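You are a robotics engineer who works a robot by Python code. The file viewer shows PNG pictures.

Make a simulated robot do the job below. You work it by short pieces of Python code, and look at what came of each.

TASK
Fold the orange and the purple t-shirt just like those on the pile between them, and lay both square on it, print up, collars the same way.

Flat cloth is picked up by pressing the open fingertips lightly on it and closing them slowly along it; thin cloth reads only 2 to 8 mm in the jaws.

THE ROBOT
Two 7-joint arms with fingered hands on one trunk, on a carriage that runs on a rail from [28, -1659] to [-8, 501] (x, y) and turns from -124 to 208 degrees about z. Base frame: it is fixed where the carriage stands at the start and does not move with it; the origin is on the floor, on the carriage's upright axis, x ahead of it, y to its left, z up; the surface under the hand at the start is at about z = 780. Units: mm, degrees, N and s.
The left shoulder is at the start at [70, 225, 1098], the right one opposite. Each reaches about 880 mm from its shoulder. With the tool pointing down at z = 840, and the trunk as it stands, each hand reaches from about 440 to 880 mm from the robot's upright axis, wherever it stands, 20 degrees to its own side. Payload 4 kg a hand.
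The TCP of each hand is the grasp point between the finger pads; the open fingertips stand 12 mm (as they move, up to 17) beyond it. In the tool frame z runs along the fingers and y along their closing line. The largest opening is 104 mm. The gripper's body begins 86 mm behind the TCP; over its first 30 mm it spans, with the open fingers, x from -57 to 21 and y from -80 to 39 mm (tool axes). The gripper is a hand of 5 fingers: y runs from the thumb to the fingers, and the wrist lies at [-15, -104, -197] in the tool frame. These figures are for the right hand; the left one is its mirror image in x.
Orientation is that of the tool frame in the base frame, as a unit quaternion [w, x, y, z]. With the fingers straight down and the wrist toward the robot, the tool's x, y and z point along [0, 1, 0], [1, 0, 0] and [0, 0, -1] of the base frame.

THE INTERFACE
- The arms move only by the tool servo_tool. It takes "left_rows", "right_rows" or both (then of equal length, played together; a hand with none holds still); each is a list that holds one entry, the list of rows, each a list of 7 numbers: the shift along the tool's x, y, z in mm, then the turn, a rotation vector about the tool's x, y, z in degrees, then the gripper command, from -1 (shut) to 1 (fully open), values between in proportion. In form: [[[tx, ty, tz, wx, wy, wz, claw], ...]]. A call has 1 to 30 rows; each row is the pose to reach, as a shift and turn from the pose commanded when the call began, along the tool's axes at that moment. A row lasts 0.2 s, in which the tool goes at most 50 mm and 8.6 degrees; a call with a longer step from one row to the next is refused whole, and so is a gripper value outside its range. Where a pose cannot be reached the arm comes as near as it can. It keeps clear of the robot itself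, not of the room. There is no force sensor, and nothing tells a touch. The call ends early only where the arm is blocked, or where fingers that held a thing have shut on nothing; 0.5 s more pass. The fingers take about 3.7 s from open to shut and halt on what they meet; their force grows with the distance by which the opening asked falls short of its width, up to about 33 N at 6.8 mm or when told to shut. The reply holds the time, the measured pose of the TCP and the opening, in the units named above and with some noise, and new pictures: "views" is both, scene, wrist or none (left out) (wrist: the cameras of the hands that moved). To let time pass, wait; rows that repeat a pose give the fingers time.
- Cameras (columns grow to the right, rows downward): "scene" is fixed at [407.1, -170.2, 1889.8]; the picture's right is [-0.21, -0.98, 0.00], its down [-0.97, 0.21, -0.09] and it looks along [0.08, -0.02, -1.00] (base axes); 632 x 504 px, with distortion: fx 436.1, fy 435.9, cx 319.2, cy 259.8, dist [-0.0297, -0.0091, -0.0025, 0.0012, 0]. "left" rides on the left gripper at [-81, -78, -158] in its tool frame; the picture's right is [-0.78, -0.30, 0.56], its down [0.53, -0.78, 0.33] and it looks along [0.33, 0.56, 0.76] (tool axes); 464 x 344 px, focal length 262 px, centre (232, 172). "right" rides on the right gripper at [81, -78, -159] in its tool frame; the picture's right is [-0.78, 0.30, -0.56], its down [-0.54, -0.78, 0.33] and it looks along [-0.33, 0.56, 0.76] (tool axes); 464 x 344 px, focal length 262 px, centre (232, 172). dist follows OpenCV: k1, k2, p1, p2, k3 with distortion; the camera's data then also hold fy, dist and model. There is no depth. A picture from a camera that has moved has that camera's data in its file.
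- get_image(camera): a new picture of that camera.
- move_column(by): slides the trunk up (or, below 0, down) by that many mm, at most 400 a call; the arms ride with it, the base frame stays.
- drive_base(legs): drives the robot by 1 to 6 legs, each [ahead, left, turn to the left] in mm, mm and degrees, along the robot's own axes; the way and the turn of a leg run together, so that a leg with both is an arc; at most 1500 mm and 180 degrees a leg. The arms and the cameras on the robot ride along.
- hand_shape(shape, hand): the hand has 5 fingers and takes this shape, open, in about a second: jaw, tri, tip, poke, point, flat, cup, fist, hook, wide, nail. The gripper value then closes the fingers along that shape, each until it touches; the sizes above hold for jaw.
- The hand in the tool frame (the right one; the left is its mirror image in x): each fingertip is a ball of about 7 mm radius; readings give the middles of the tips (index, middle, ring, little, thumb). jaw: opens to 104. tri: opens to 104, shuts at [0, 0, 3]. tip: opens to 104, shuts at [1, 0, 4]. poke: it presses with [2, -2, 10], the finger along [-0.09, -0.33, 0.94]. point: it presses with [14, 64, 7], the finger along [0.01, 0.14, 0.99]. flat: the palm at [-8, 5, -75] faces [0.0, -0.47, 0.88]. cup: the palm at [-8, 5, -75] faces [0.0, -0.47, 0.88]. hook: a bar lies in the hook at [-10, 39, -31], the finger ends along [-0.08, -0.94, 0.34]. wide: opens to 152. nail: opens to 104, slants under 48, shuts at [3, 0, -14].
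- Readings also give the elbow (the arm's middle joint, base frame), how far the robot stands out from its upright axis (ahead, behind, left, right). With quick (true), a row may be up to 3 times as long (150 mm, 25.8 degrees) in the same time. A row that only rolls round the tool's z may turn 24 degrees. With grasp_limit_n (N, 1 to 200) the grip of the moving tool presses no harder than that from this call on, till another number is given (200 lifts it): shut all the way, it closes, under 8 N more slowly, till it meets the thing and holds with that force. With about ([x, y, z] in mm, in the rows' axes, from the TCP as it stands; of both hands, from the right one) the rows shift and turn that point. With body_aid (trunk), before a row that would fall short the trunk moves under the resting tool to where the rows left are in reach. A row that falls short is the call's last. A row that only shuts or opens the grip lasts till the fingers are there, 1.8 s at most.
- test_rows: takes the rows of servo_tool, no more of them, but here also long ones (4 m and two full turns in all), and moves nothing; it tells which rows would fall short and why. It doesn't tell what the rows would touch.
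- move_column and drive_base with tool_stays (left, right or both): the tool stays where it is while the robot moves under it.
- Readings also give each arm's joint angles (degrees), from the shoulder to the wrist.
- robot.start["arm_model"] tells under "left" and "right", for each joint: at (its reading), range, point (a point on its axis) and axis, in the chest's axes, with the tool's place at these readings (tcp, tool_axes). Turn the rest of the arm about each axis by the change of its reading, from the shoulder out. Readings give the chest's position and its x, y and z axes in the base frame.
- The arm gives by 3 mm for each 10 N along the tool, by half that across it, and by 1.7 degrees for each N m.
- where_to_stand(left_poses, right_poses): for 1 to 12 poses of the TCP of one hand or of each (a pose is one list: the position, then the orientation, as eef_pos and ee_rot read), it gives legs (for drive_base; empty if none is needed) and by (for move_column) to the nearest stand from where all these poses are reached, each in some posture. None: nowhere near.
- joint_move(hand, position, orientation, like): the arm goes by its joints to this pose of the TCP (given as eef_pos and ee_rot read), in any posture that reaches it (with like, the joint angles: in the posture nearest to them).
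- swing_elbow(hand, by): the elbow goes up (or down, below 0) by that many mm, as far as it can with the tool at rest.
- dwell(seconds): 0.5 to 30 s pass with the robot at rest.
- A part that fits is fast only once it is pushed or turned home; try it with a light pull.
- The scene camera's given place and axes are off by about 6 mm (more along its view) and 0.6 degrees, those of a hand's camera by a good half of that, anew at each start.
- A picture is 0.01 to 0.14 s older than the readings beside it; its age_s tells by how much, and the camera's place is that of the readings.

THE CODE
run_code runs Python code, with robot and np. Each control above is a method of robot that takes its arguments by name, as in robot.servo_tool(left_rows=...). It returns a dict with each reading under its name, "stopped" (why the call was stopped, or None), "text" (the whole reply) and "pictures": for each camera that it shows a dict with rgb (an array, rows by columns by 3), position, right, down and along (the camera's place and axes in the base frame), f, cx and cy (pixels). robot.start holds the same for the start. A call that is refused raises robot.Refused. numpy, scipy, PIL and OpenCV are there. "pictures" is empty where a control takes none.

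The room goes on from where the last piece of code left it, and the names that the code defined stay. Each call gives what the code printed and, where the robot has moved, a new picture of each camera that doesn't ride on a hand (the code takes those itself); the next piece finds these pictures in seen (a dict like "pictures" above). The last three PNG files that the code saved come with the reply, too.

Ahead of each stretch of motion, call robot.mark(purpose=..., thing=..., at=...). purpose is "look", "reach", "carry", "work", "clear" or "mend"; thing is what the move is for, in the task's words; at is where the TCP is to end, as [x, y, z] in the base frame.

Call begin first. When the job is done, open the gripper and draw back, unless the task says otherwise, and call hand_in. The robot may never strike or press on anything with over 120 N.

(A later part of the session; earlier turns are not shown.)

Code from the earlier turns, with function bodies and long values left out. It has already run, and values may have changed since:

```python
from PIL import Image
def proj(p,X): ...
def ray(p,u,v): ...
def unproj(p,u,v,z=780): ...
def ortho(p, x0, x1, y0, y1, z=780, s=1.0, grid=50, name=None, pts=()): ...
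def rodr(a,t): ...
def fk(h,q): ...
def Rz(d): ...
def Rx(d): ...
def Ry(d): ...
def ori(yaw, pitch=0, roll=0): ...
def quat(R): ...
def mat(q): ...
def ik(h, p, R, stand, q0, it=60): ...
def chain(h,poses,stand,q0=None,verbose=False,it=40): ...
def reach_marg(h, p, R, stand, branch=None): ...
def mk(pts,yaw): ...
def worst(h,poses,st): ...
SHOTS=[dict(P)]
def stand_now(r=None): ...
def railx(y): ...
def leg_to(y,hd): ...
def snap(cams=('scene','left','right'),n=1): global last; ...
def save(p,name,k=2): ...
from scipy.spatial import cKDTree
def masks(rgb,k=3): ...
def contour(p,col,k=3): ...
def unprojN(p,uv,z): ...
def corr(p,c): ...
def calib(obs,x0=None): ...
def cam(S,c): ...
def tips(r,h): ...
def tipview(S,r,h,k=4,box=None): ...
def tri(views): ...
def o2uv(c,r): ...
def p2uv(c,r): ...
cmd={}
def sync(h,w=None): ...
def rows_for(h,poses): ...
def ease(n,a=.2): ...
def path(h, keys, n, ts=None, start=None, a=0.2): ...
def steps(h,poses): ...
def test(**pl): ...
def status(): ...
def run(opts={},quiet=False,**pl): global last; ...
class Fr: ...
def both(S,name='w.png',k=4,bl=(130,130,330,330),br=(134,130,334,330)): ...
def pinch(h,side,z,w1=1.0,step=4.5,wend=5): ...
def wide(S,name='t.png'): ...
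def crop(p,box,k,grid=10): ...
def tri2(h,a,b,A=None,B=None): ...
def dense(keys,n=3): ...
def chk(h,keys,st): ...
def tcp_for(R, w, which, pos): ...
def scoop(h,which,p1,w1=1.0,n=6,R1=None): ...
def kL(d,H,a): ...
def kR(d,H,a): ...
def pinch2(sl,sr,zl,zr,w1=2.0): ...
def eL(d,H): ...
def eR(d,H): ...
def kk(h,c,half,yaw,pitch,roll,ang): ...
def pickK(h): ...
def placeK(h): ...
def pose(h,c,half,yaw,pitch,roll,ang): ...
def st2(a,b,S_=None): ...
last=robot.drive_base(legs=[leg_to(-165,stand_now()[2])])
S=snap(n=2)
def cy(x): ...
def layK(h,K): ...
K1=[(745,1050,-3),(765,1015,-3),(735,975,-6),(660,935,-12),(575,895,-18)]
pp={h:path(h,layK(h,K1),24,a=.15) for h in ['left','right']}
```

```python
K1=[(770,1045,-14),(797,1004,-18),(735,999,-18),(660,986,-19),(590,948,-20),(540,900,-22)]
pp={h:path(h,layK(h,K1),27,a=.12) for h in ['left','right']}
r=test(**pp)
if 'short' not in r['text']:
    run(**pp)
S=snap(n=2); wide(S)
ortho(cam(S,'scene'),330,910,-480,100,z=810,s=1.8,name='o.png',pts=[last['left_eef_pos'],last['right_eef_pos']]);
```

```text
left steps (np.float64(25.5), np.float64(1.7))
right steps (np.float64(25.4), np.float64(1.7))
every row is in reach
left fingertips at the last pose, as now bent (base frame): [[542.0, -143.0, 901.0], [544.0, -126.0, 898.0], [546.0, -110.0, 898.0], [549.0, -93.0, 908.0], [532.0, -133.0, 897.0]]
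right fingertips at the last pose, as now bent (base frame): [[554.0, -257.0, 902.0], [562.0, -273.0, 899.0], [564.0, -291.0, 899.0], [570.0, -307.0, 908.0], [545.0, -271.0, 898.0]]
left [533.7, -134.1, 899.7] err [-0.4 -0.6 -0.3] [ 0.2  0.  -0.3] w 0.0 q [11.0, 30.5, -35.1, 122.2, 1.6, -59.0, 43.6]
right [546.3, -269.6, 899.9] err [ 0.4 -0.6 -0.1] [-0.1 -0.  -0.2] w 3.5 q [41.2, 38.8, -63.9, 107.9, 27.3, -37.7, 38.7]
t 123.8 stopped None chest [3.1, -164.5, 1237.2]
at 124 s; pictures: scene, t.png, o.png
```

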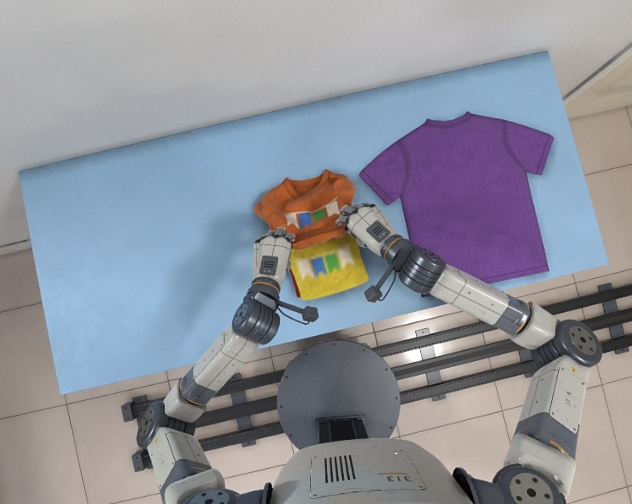

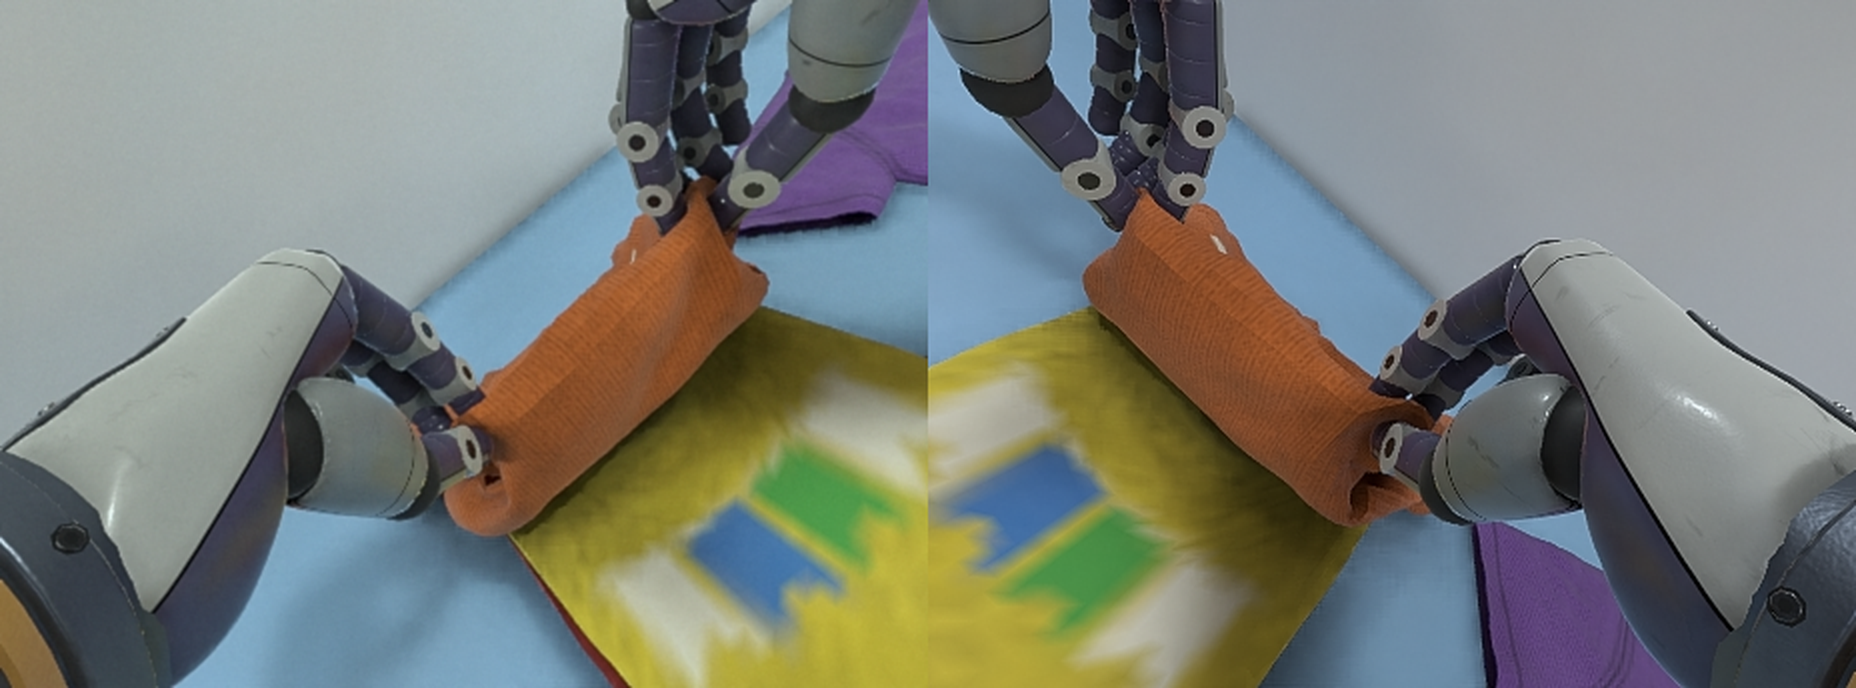

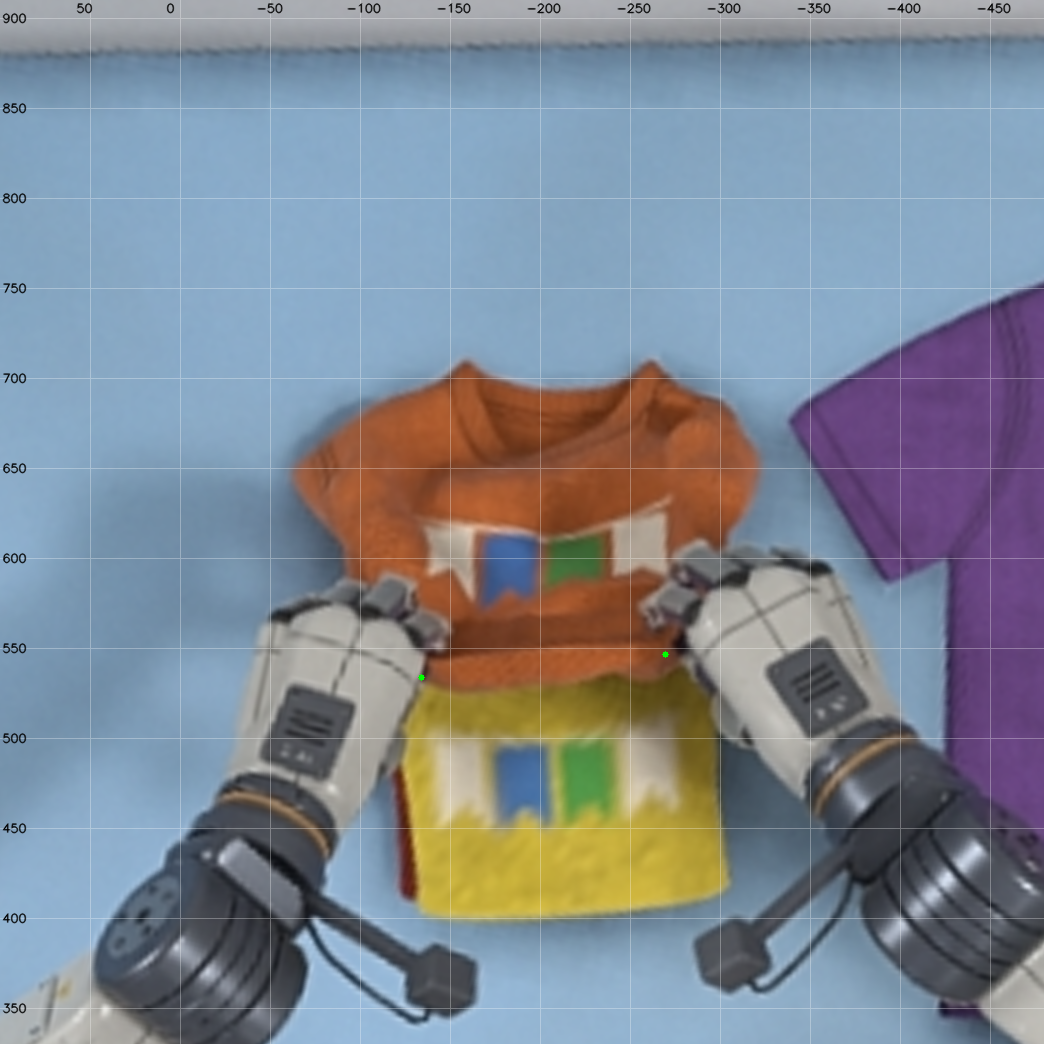

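```python
K1=[(480,866,-25),(418,846,-28)]
pp={h:path(h,layK(h,K1),13,a=.2) for h in ['left','right']}
r=test(**pp)
if 'short' not in r['text']:
    run(**pp)
S=snap(n=3); wide(S)
ortho(cam(S,'scene'),330,730,-410,10,z=828,s=2.6,name='o.png',pts=[last['left_eef_pos'],last['right_eef_pos']]);
```

```text
left steps (np.float64(12.2), np.float64(0.6))
right steps (np.float64(12.2), np.float64(0.6))
every row is in reach
left fingertips at the last pose, as now bent (base frame): [[420.0, -154.0, 848.0], [423.0, -137.0, 845.0], [424.0, -120.0, 844.0], [426.0, -104.0, 854.0], [410.0, -144.0, 843.0]]
right fingertips at the last pose, as now bent (base frame): [[432.0, -268.0, 849.0], [441.0, -283.0, 846.0], [443.0, -302.0, 845.0], [447.0, -318.0, 855.0], [423.0, -281.0, 844.0]]
left [412.3, -144.0, 845.8] err [ 0.2  0.2 -0.2] [ 0.3  0.1 -0.2] w 0.0 q [-15.4, 27.8, -37.6, 128.8, -30.1, -45.5, 53.5]
right [423.7, -279.7, 846.0] err [-0.2 -0.   0. ] [-0.2 -0.2 -0.3] w 3.5 q [10.6, 45.9, -53.6, 121.3, -1.2, -28.1, 47.4]
t 126.9 stopped None chest [3.1, -164.3, 1237.2]
at 127 s; pictures: scene, t.png, o.png
```

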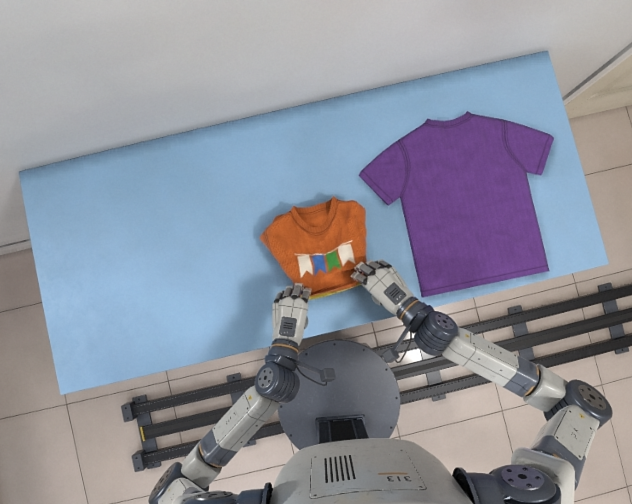

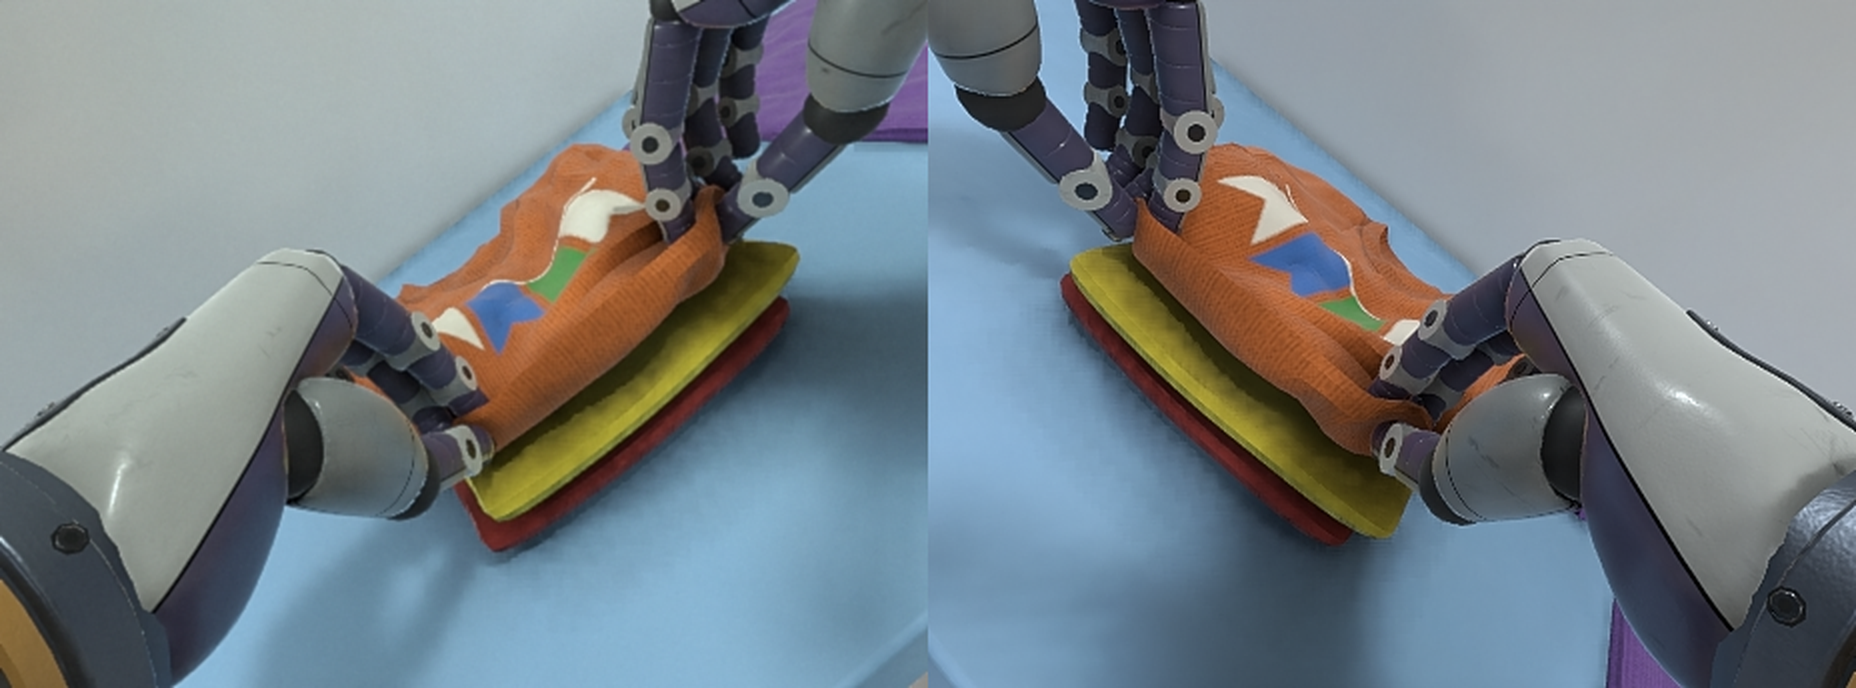

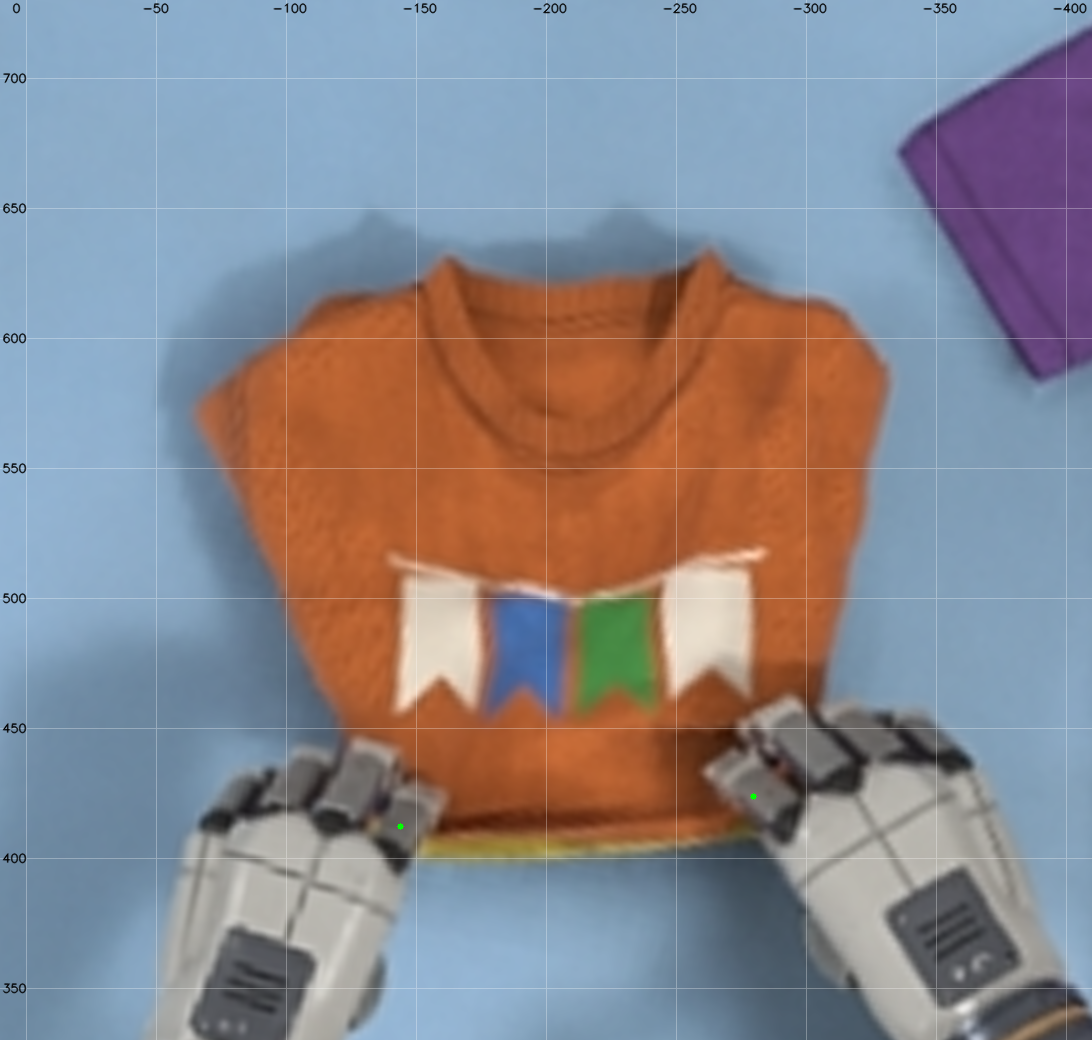

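```python
K1=[(480,915,-22),(570,1010,-14),(640,1062,-10),(720,1064,-12)]
pp={h:path(h,layK(h,K1),20,a=.15) for h in ['left','right']}
r=test(**pp)
if 'short' not in r['text']:
    robot.mark(purpose='mend',thing='orange t-shirt, back to the table to fold the sleeves in again',at=[555,200,810])
    run(**pp)
    last=robot.drive_base(legs=[leg_to(160,stand_now()[2])]); sync('left'); sync('right'); status()
S=snap(n=2); wide(S)
```

```text
left steps (np.float64(23.9), np.float64(1.4))
right steps (np.float64(23.9), np.float64(1.4))
every row is in reach
left fingertips at the last pose, as now bent (base frame): [[722.0, -127.0, 1063.0], [724.0, -110.0, 1061.0], [725.0, -94.0, 1061.0], [730.0, -78.0, 1071.0], [711.0, -118.0, 1062.0]]
right fingertips at the last pose, as now bent (base frame): [[733.0, -242.0, 1064.0], [742.0, -257.0, 1060.0], [744.0, -276.0, 1062.0], [751.0, -291.0, 1072.0], [725.0, -255.0, 1063.0]]
left [714.0, -118.2, 1064.0] err [-0.1 -0.4  0. ] [ 0.1 -0.1 -0. ] w 0.0 q [51.0, 20.4, -26.4, 90.8, 30.8, -79.2, 22.9]
right [725.3, -253.9, 1064.6] err [-0.6 -0.6  0.6] [ 0.1 -0.1 -0.2] w 3.5 q [73.6, 15.2, -59.6, 65.7, 63.9, -56.1, 10.5]
t 131.4 stopped None chest [3.2, -164.4, 1237.2]
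left [708.4, 203.4, 1064.0] err [0. 0. 0.] [0. 0. 0.] w 0.0 q [51.0, 20.4, -26.4, 90.9, 30.8, -79.1, 23.0]
right [719.9, 67.7, 1064.2] err [0. 0. 0.] [0. 0. 0.] w 3.5 q [73.6, 15.2, -59.7, 65.6, 63.8, -56.0, 10.5]
t 134.6 stopped None chest [-2.3, 158.2, 1237.2]
at 136 s; pictures: scene, t.png
```

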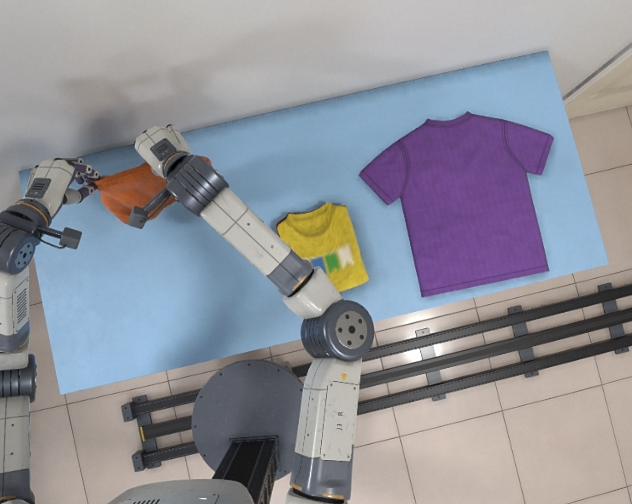

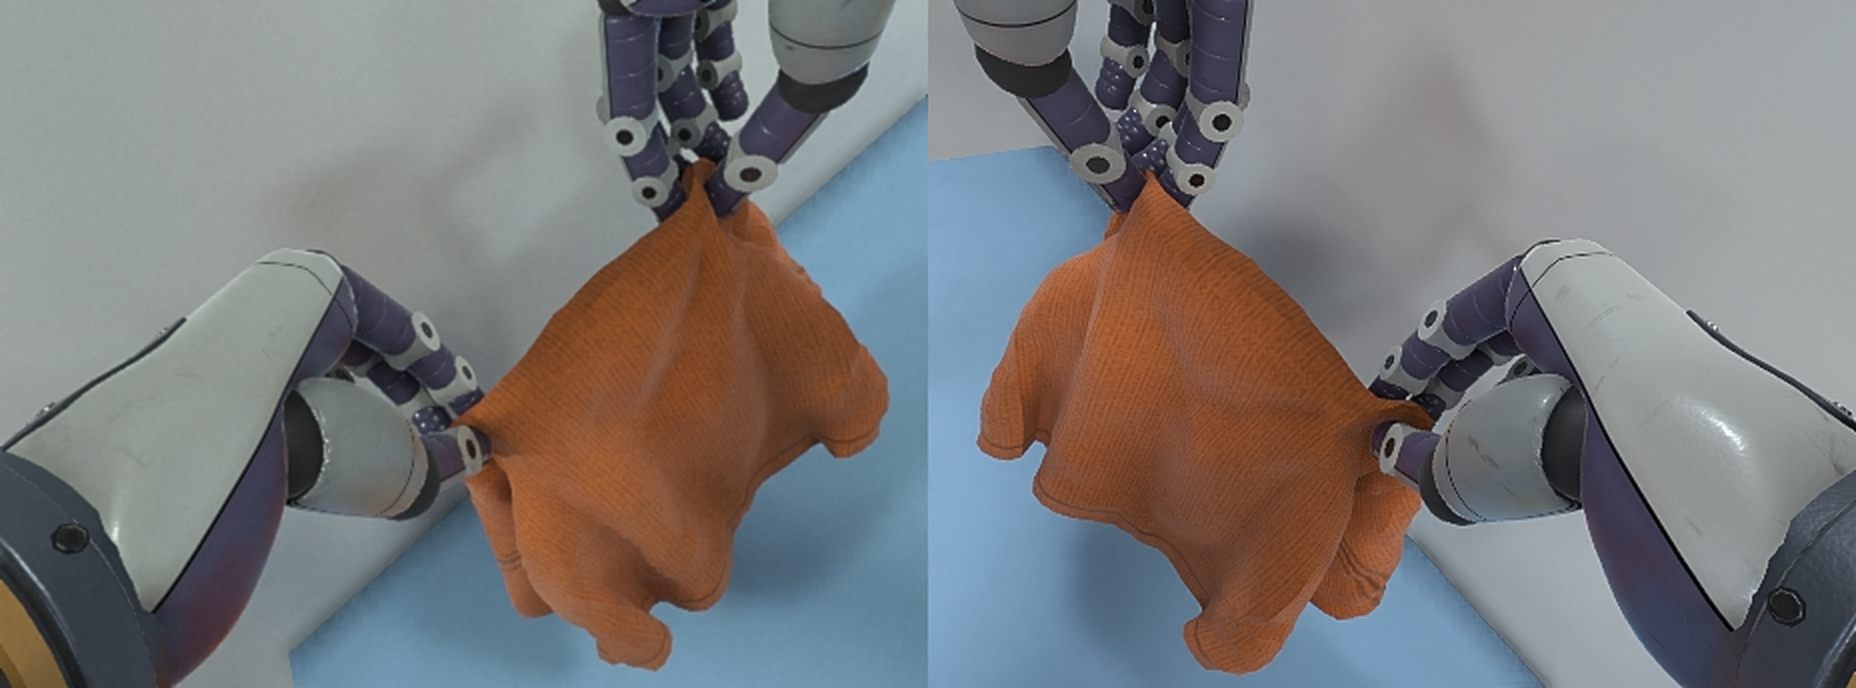

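```python
def layF(h,K,y0,ang,half=68): return [pose(h,[x,y0+(x-700)*np.tan(np.radians(ang)),z],half,21,pt,8,ang)+(None,) for x,z,pt in K]
K1=[(775,1040,-16),(800,1002,-19),(735,990,-19),(660,950,-20),(595,885,-22),(560,835,-24),(535,805,-26)]
pp={h:path(h,layF(h,K1,135,3),28,a=.12) for h in ['left','right']}
r=test(**pp)
if 'short' not in r['text']:
    robot.mark(purpose='mend',thing='orange t-shirt, lay it on the free table',at=pp['left'][-1][0].tolist())
    run(**pp)
S=snap(n=2); wide(S)
ortho(cam(S,'scene'),400,900,-110,390,z=795,s=2.2,name='o.png',pts=[last['left_eef_pos'],last['right_eef_pos']]);
```

```text
left steps (np.float64(25.2), np.float64(1.1))
right steps (np.float64(24.6), np.float64(1.1))
every row is in reach
left fingertips at the last pose, as now bent (base frame): [[539.0, 185.0, 806.0], [543.0, 202.0, 804.0], [545.0, 218.0, 803.0], [548.0, 235.0, 813.0], [530.0, 195.0, 802.0]]
right fingertips at the last pose, as now bent (base frame): [[547.0, 71.0, 807.0], [555.0, 55.0, 805.0], [557.0, 36.0, 804.0], [561.0, 20.0, 814.0], [538.0, 58.0, 803.0]]
left [531.9, 194.3, 804.9] err [ 0.5  0.  -0.1] [-0.1  0.  -0.1] w 0.0 q [-2.9, 20.1, -24.7, 108.4, -1.8, -35.2, 29.2]
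right [538.2, 58.9, 805.1] err [-0.4  0.5  0.1] [-0.2  0.1  0. ] w 3.5 q [24.5, 31.0, -55.3, 96.4, 16.3, -25.1, 31.9]
t 141.9 stopped None chest [-2.2, 158.7, 1236.9]
at 142 s; pictures: scene, t.png, o.png
```

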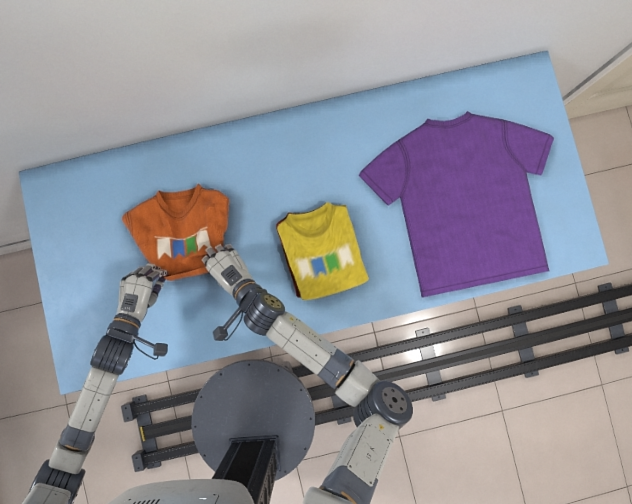

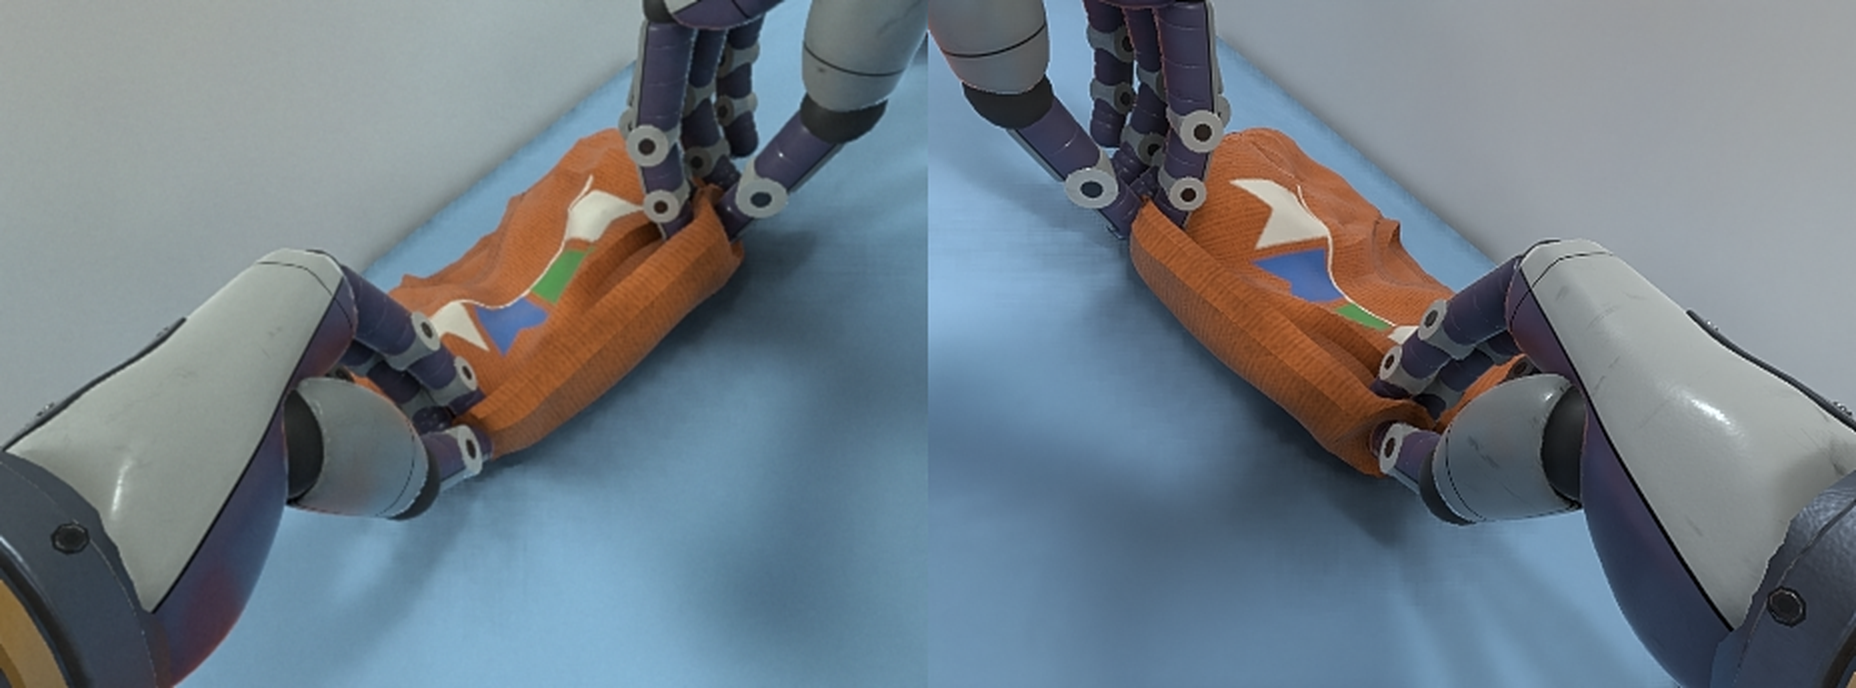

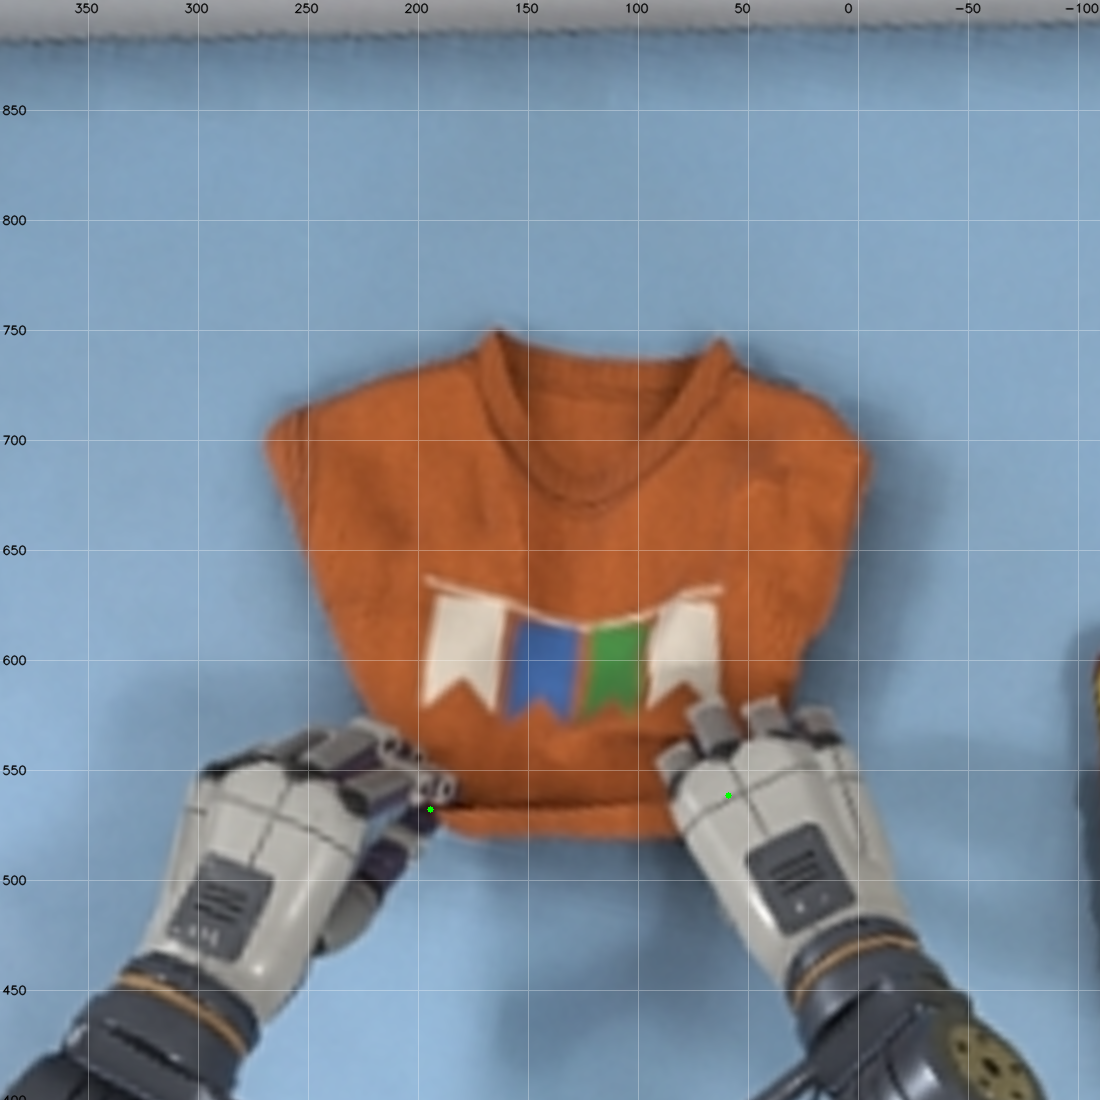

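```python
def AK(h,K,yc=150,half=125,yaw=15): return [kk(h,[x,yc,z],half,yaw,pt,4,0) for x,z,pt in K]
up=[(690,795,-3),(640,1000,-10),(520,1230,-20)]
for hd in [-8,0]:
  for z in [1150,1237,1320,1400]:
    st=(0,160,hd,z)
    f=lambda K:(chk('left',AK('left',K),st),chk('right',AK('right',K),st))
    print(hd,z,'up',f(up),'near',[f([(520,1230,-20),(370,1205,pt)]) for pt in (-20,0,20)],'down',f([(370,1205,0),(520,1070,0),(650,940,0)]),'end',f([(650,940,0),(775,805,0)]))
```

```text
-8 1150 up (20, 25) near [(-35, 5), (12, 20), (15, 19)] down (12, 20) end (31, 5)
-8 1237 up (11, 22) near [(-149, -72), (-22, 9), (11, 22)] down (-22, 9) end (38, -26)
-8 1320 up (6, 18) near [(-292, -136), (-95, -5), (5, 16)] down (-96, -5) end (-3, -74)
-8 1400 up (5, -344) near [(-368, -144), (-132, -26), (-7, 13)] down (-134, -27) end (-50, -128)
0 1150 up (22, 23) near [(-6, -10), (16, 16), (18, 17)] down (16, 16) end (33, 33)
0 1237 up (17, 16) near [(-111, -116), (5, 4), (17, 16)] down (5, 4) end (16, 18)
0 1320 up (12, 11) near [(-192, -206), (-47, -54), (11, 10)] down (-48, -54) end (-57, -32)
0 1400 up (-4, -2) near [(-214, -233), (-74, -82), (8, 7)] down (-76, -83) end (-129, -78)
at 142 s; pictures: none, as the robot has not moved
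```

```python
pp={}
for h,tg in [('left',[690,243,862]),('right',[685,14,862])]:
    p,R,w=cmd[h]; s=1 if h=='left' else -1
    pp[h]=path(h,[(p+[-3,0,2],None,20),(p+[-3,0,40],None,36),(tg,ori(-s*12,-3,0),42)],17,ts=[.22,.45,1],a=.1)
r=test(**pp)
robot.mark(purpose='mend',thing='orange t-shirt, take it by the shoulders',at=[690,243,862])
run(**pp)
S=snap(n=2); SA=S; wide(S)
last=robot.move_column(by=-90.,tool_stays='both'); status(); sync('left'); sync('right')
S=snap(n=2)
ortho(cam(S,'scene'),400,900,-110,390,z=795,s=2.2,name='o.png',pts=[last['left_eef_pos'],last['right_eef_pos']]);
```

```text
left steps (np.float64(29.4), np.float64(2.9))
right steps (np.float64(27.2), np.float64(3.2))
every row is in reach
left fingertips at the last pose, as now bent (base frame): [[699.0, 235.0, 859.0], [699.0, 252.0, 859.0], [700.0, 269.0, 862.0], [704.0, 283.0, 874.0], [687.0, 244.0, 860.0]]
right fingertips at the last pose, as now bent (base frame): [[696.0, 24.0, 859.0], [699.0, 6.0, 858.0], [697.0, -12.0, 862.0], [701.0, -26.0, 874.0], [684.0, 13.0, 861.0]]
left [690.7, 242.9, 862.6] err [ 0.7 -0.1  0.6] [-0.1 -0.2 -0. ] w 39.6 q [34.1, 16.7, -25.0, 82.3, 15.8, -69.1, 18.9]
right [685.0, 14.4, 862.5] err [0.  0.4 0.5] [ 0.1 -0.  -0.1] w 41.8 q [53.1, 14.1, -55.8, 66.6, 33.3, -56.6, 23.8]
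t 146.2 stopped None chest [-2.6, 158.7, 1236.8]
left [690.6, 243.2, 862.8] err [0.6 0.2 0.8] [-0.1 -0.2 -0. ] w 39.6 q [40.7, 17.8, -23.8, 89.1, 19.0, -81.5, 19.4]
right [685.3, 14.5, 862.6] err [0.3 0.5 0.6] [ 0.2 -0.1 -0.1] w 41.8 q [59.5, 16.1, -54.2, 74.0, 37.3, -67.1, 25.2]
t 148.2 stopped None chest [-2.2, 158.7, 1146.8]
at 148 s; pictures: scene, t.png, o.png
```

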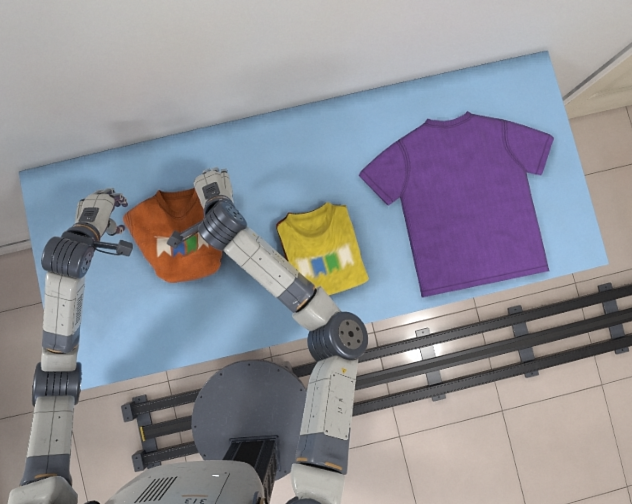

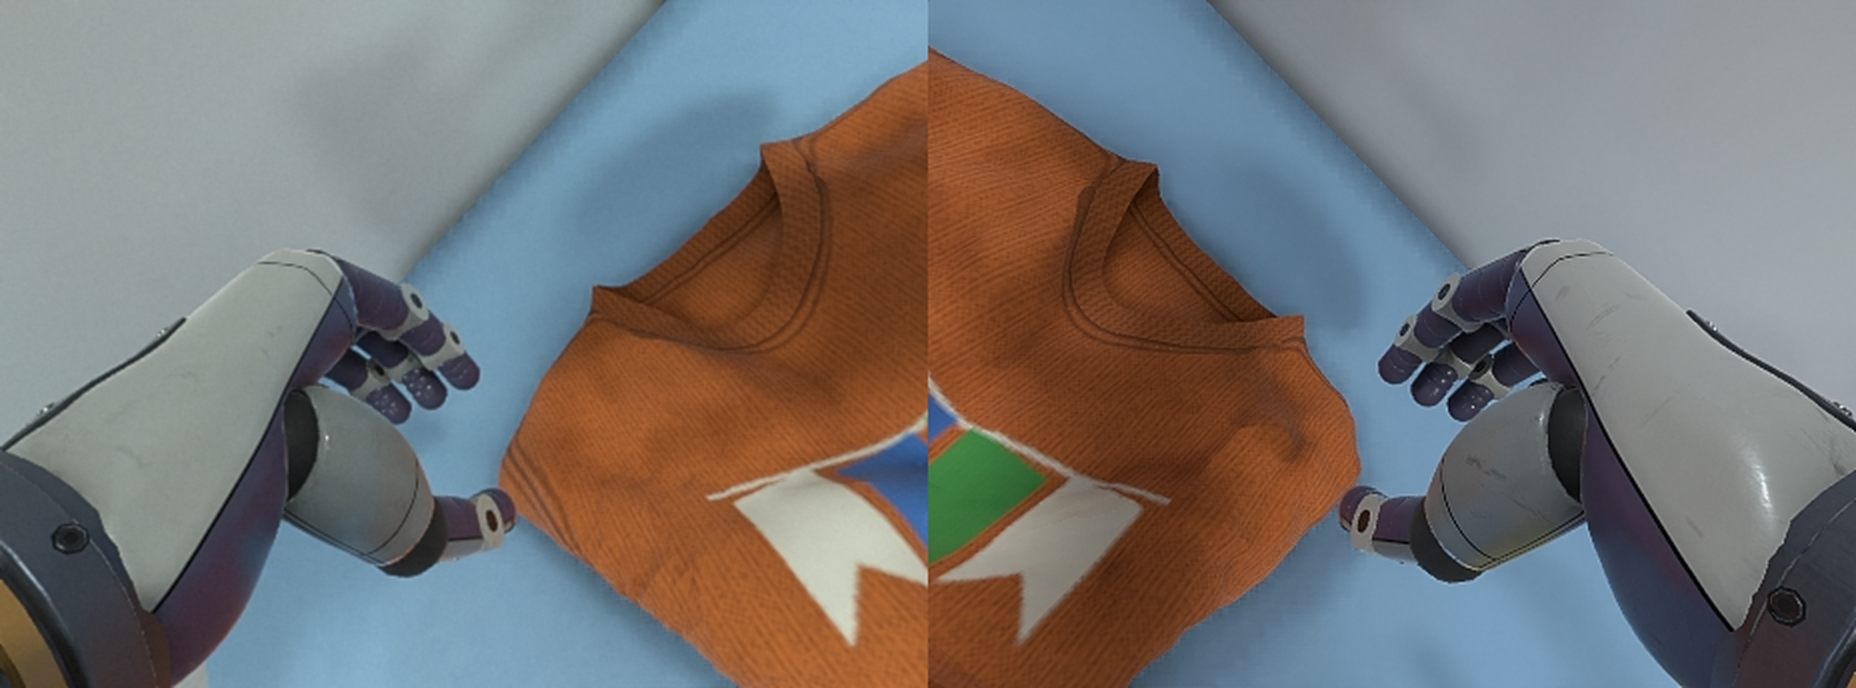

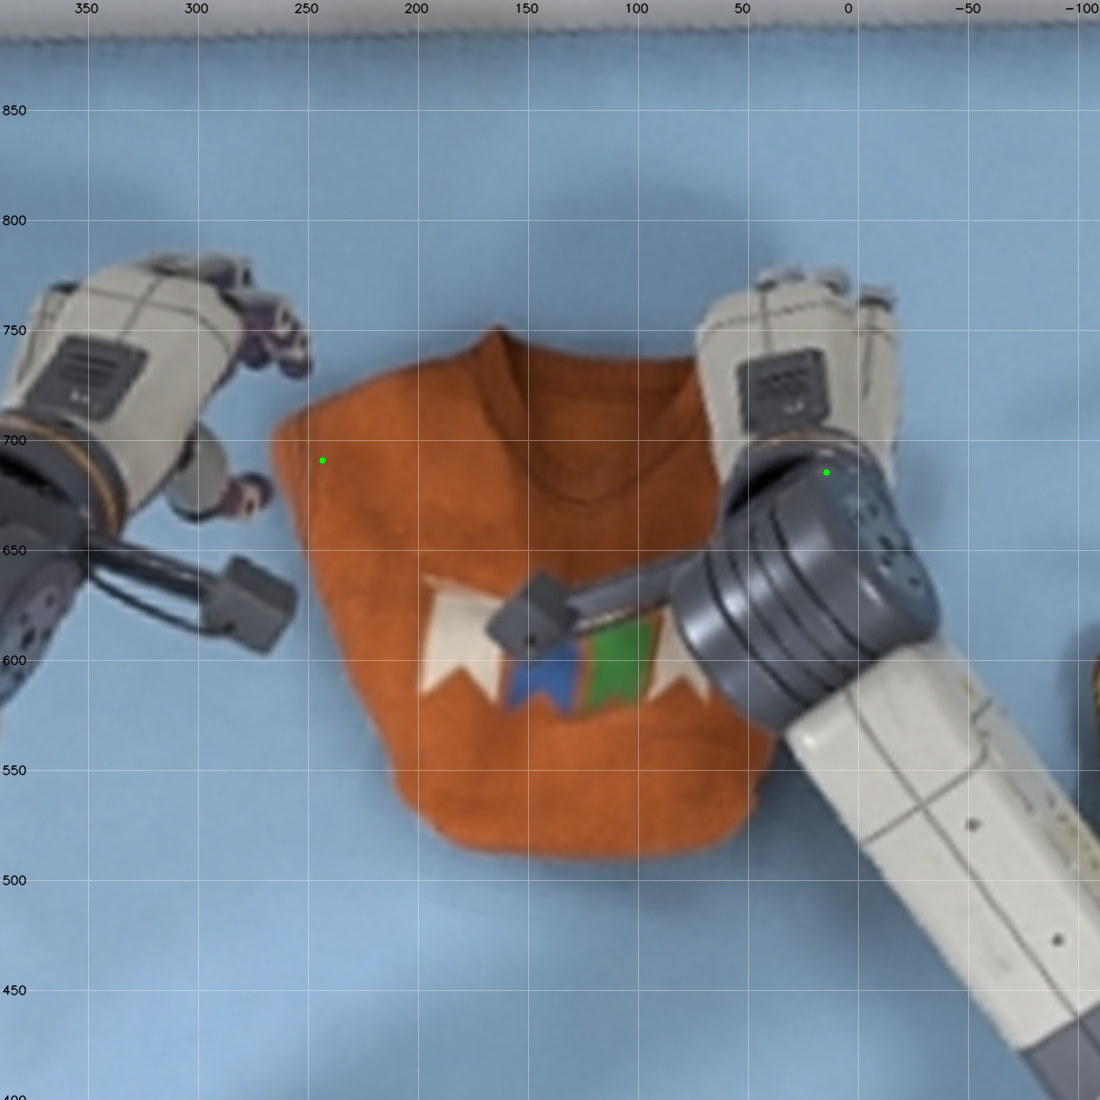

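```python
print('collarL',st2((298.5,143.5),(114.5,81.5),SA),'collarR',st2((381.5,72.5),(187.5,159),SA),'neck',st2((381,177),(72,152),SA))
S_prev=SHOTS[-3]
def edge_z(h,pts,Ssc,Sh,zs=range(785,835,3)):
    # height at which outline points of a hand picture meet the outline in the scene picture
    ref=contour(Ssc['scene'],'orange'); T=cKDTree(ref); out=[]
    for uv in pts:
        d=[T.query(proj(cam(Ssc,'scene'),unproj(cam(Sh,h),*uv,z))[0])[0] for z in zs]; z=zs[int(np.argmin(d))]
        out.append(np.round(unproj(cam(Sh,h),*uv,z)).tolist()+[round(min(d),1)])
    return out
print(edge_z('left',[(285,170),(272,188),(264,205),(256,222),(250,238),(262,262),(290,281)],S_prev,SA))
print(edge_z('right',[(194,175),(204,195),(213,212),(216,232),(200,256),(180,276)],S_prev,SA))
```

```text
collarL (array([751.3, 164.8, 794.4]), np.float64(3.7)) collarR (array([750.1,  61.6, 786.9]), np.float64(0.6)) neck (array([673.5, 137.2, 785.5]), np.float64(4.2))
[[736.0, 193.0, 794.0, 0.2], [729.0, 215.0, 797.0, 0.2], [722.0, 232.0, 794.0, 0.2], [718.0, 252.0, 785.0, 0.3], [709.0, 267.0, 785.0, 0.9], [681.0, 268.0, 785.0, 0.5], [648.0, 251.0, 797.0, 0.0]]
[[729.0, 48.0, 803.0, 0.1], [724.0, 26.0, 797.0, 0.3], [712.0, 10.0, 803.0, 0.3], [696.0, -2.0, 806.0, 0.3], [672.0, -4.0, 797.0, 0.1], [647.0, 4.0, 800.0, 0.1]]
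at 148 s; pictures: none, as the robot has not moved
```

```python
gL=np.array([696,248,792.]); gR=np.array([691,12,799.5])
robot.mark(purpose='mend',thing='orange t-shirt, take it by the shoulders',at=gL.tolist())
run(left=path('left',[(gL,ori(-3,-2,0),38)],8),right=path('right',[(gR,ori(2,4,0),40)],8))
run(**pinch2(0,0,791.5,798.5,w1=1))
print(last['left_fingertips'],last['right_fingertips'])
S0=snap(('left','right'),n=2); both(S0)
run(left=path('left',[(cmd['left'][0]+[-12,0,75],None,None)],7),right=path('right',[(cmd['right'][0]+[-12,0,70],None,None)],7))
S=snap(n=2); wide(S)
Image.fromarray(crop(S['scene'],(60,130,280,330),5)).save('b.png')
```

```text
left [695.1, 247.9, 794.4] err [-0.9 -0.1  2.4] [-0.2  0.1 -0.2] w 37.6 q [36.5, 15.2, -24.8, 82.6, 10.4, -75.7, 27.2]
right [689.8, 12.3, 799.8] err [-1.2  0.3  0.3] [-0.2 -0.   0.2] w 40.7 q [58.5, 9.9, -55.5, 61.5, 32.7, -67.9, 31.3]
t 150.2 stopped None chest [-3.2, 158.7, 1147.0]
left [695.3, 248.1, 792.5] err [-0.7  0.1  1. ] [-0.2 -0.  -0.2] w 12.1 q [36.3, 15.2, -24.8, 82.7, 10.3, -75.4, 27.3]
right [690.6, 11.7, 798.0] err [-0.4 -0.3 -0.5] [-0.2 -0.   0.2] w 9.7 q [58.4, 9.9, -55.5, 61.2, 32.6, -67.6, 31.2]
t 152.6 stopped None chest [-2.6, 158.6, 1146.9]
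[[-5.1, 12.5, 4.2], [10.2, 10.9, 2.6], [27.0, 8.6, 0.2], [43.3, 9.7, -12.2], [-2.2, -5.5, -0.1]] [[7.1, 11.3, 3.9], [-10.8, 10.4, 2.8], [-27.9, 8.0, 0.0], [-43.0, 8.8, -12.2], [2.1, -2.6, 0.7]]
left [683.9, 248.2, 865.9] err [-0.1  0.2 -0.6] [-0.2  0.1 -0.3] w 7.3 q [40.4, 15.7, -23.3, 90.5, 12.3, -86.9, 26.7]
right [678.7, 11.7, 867.6] err [-0.3 -0.3 -0.9] [-0.2 -0.   0.2] w 4.4 q [61.7, 12.2, -53.0, 70.1, 34.6, -77.5, 32.5]
t 157.0 stopped None chest [-2.3, 158.7, 1146.9]
at 157 s; pictures: scene, w.png, t.png, b.png
```

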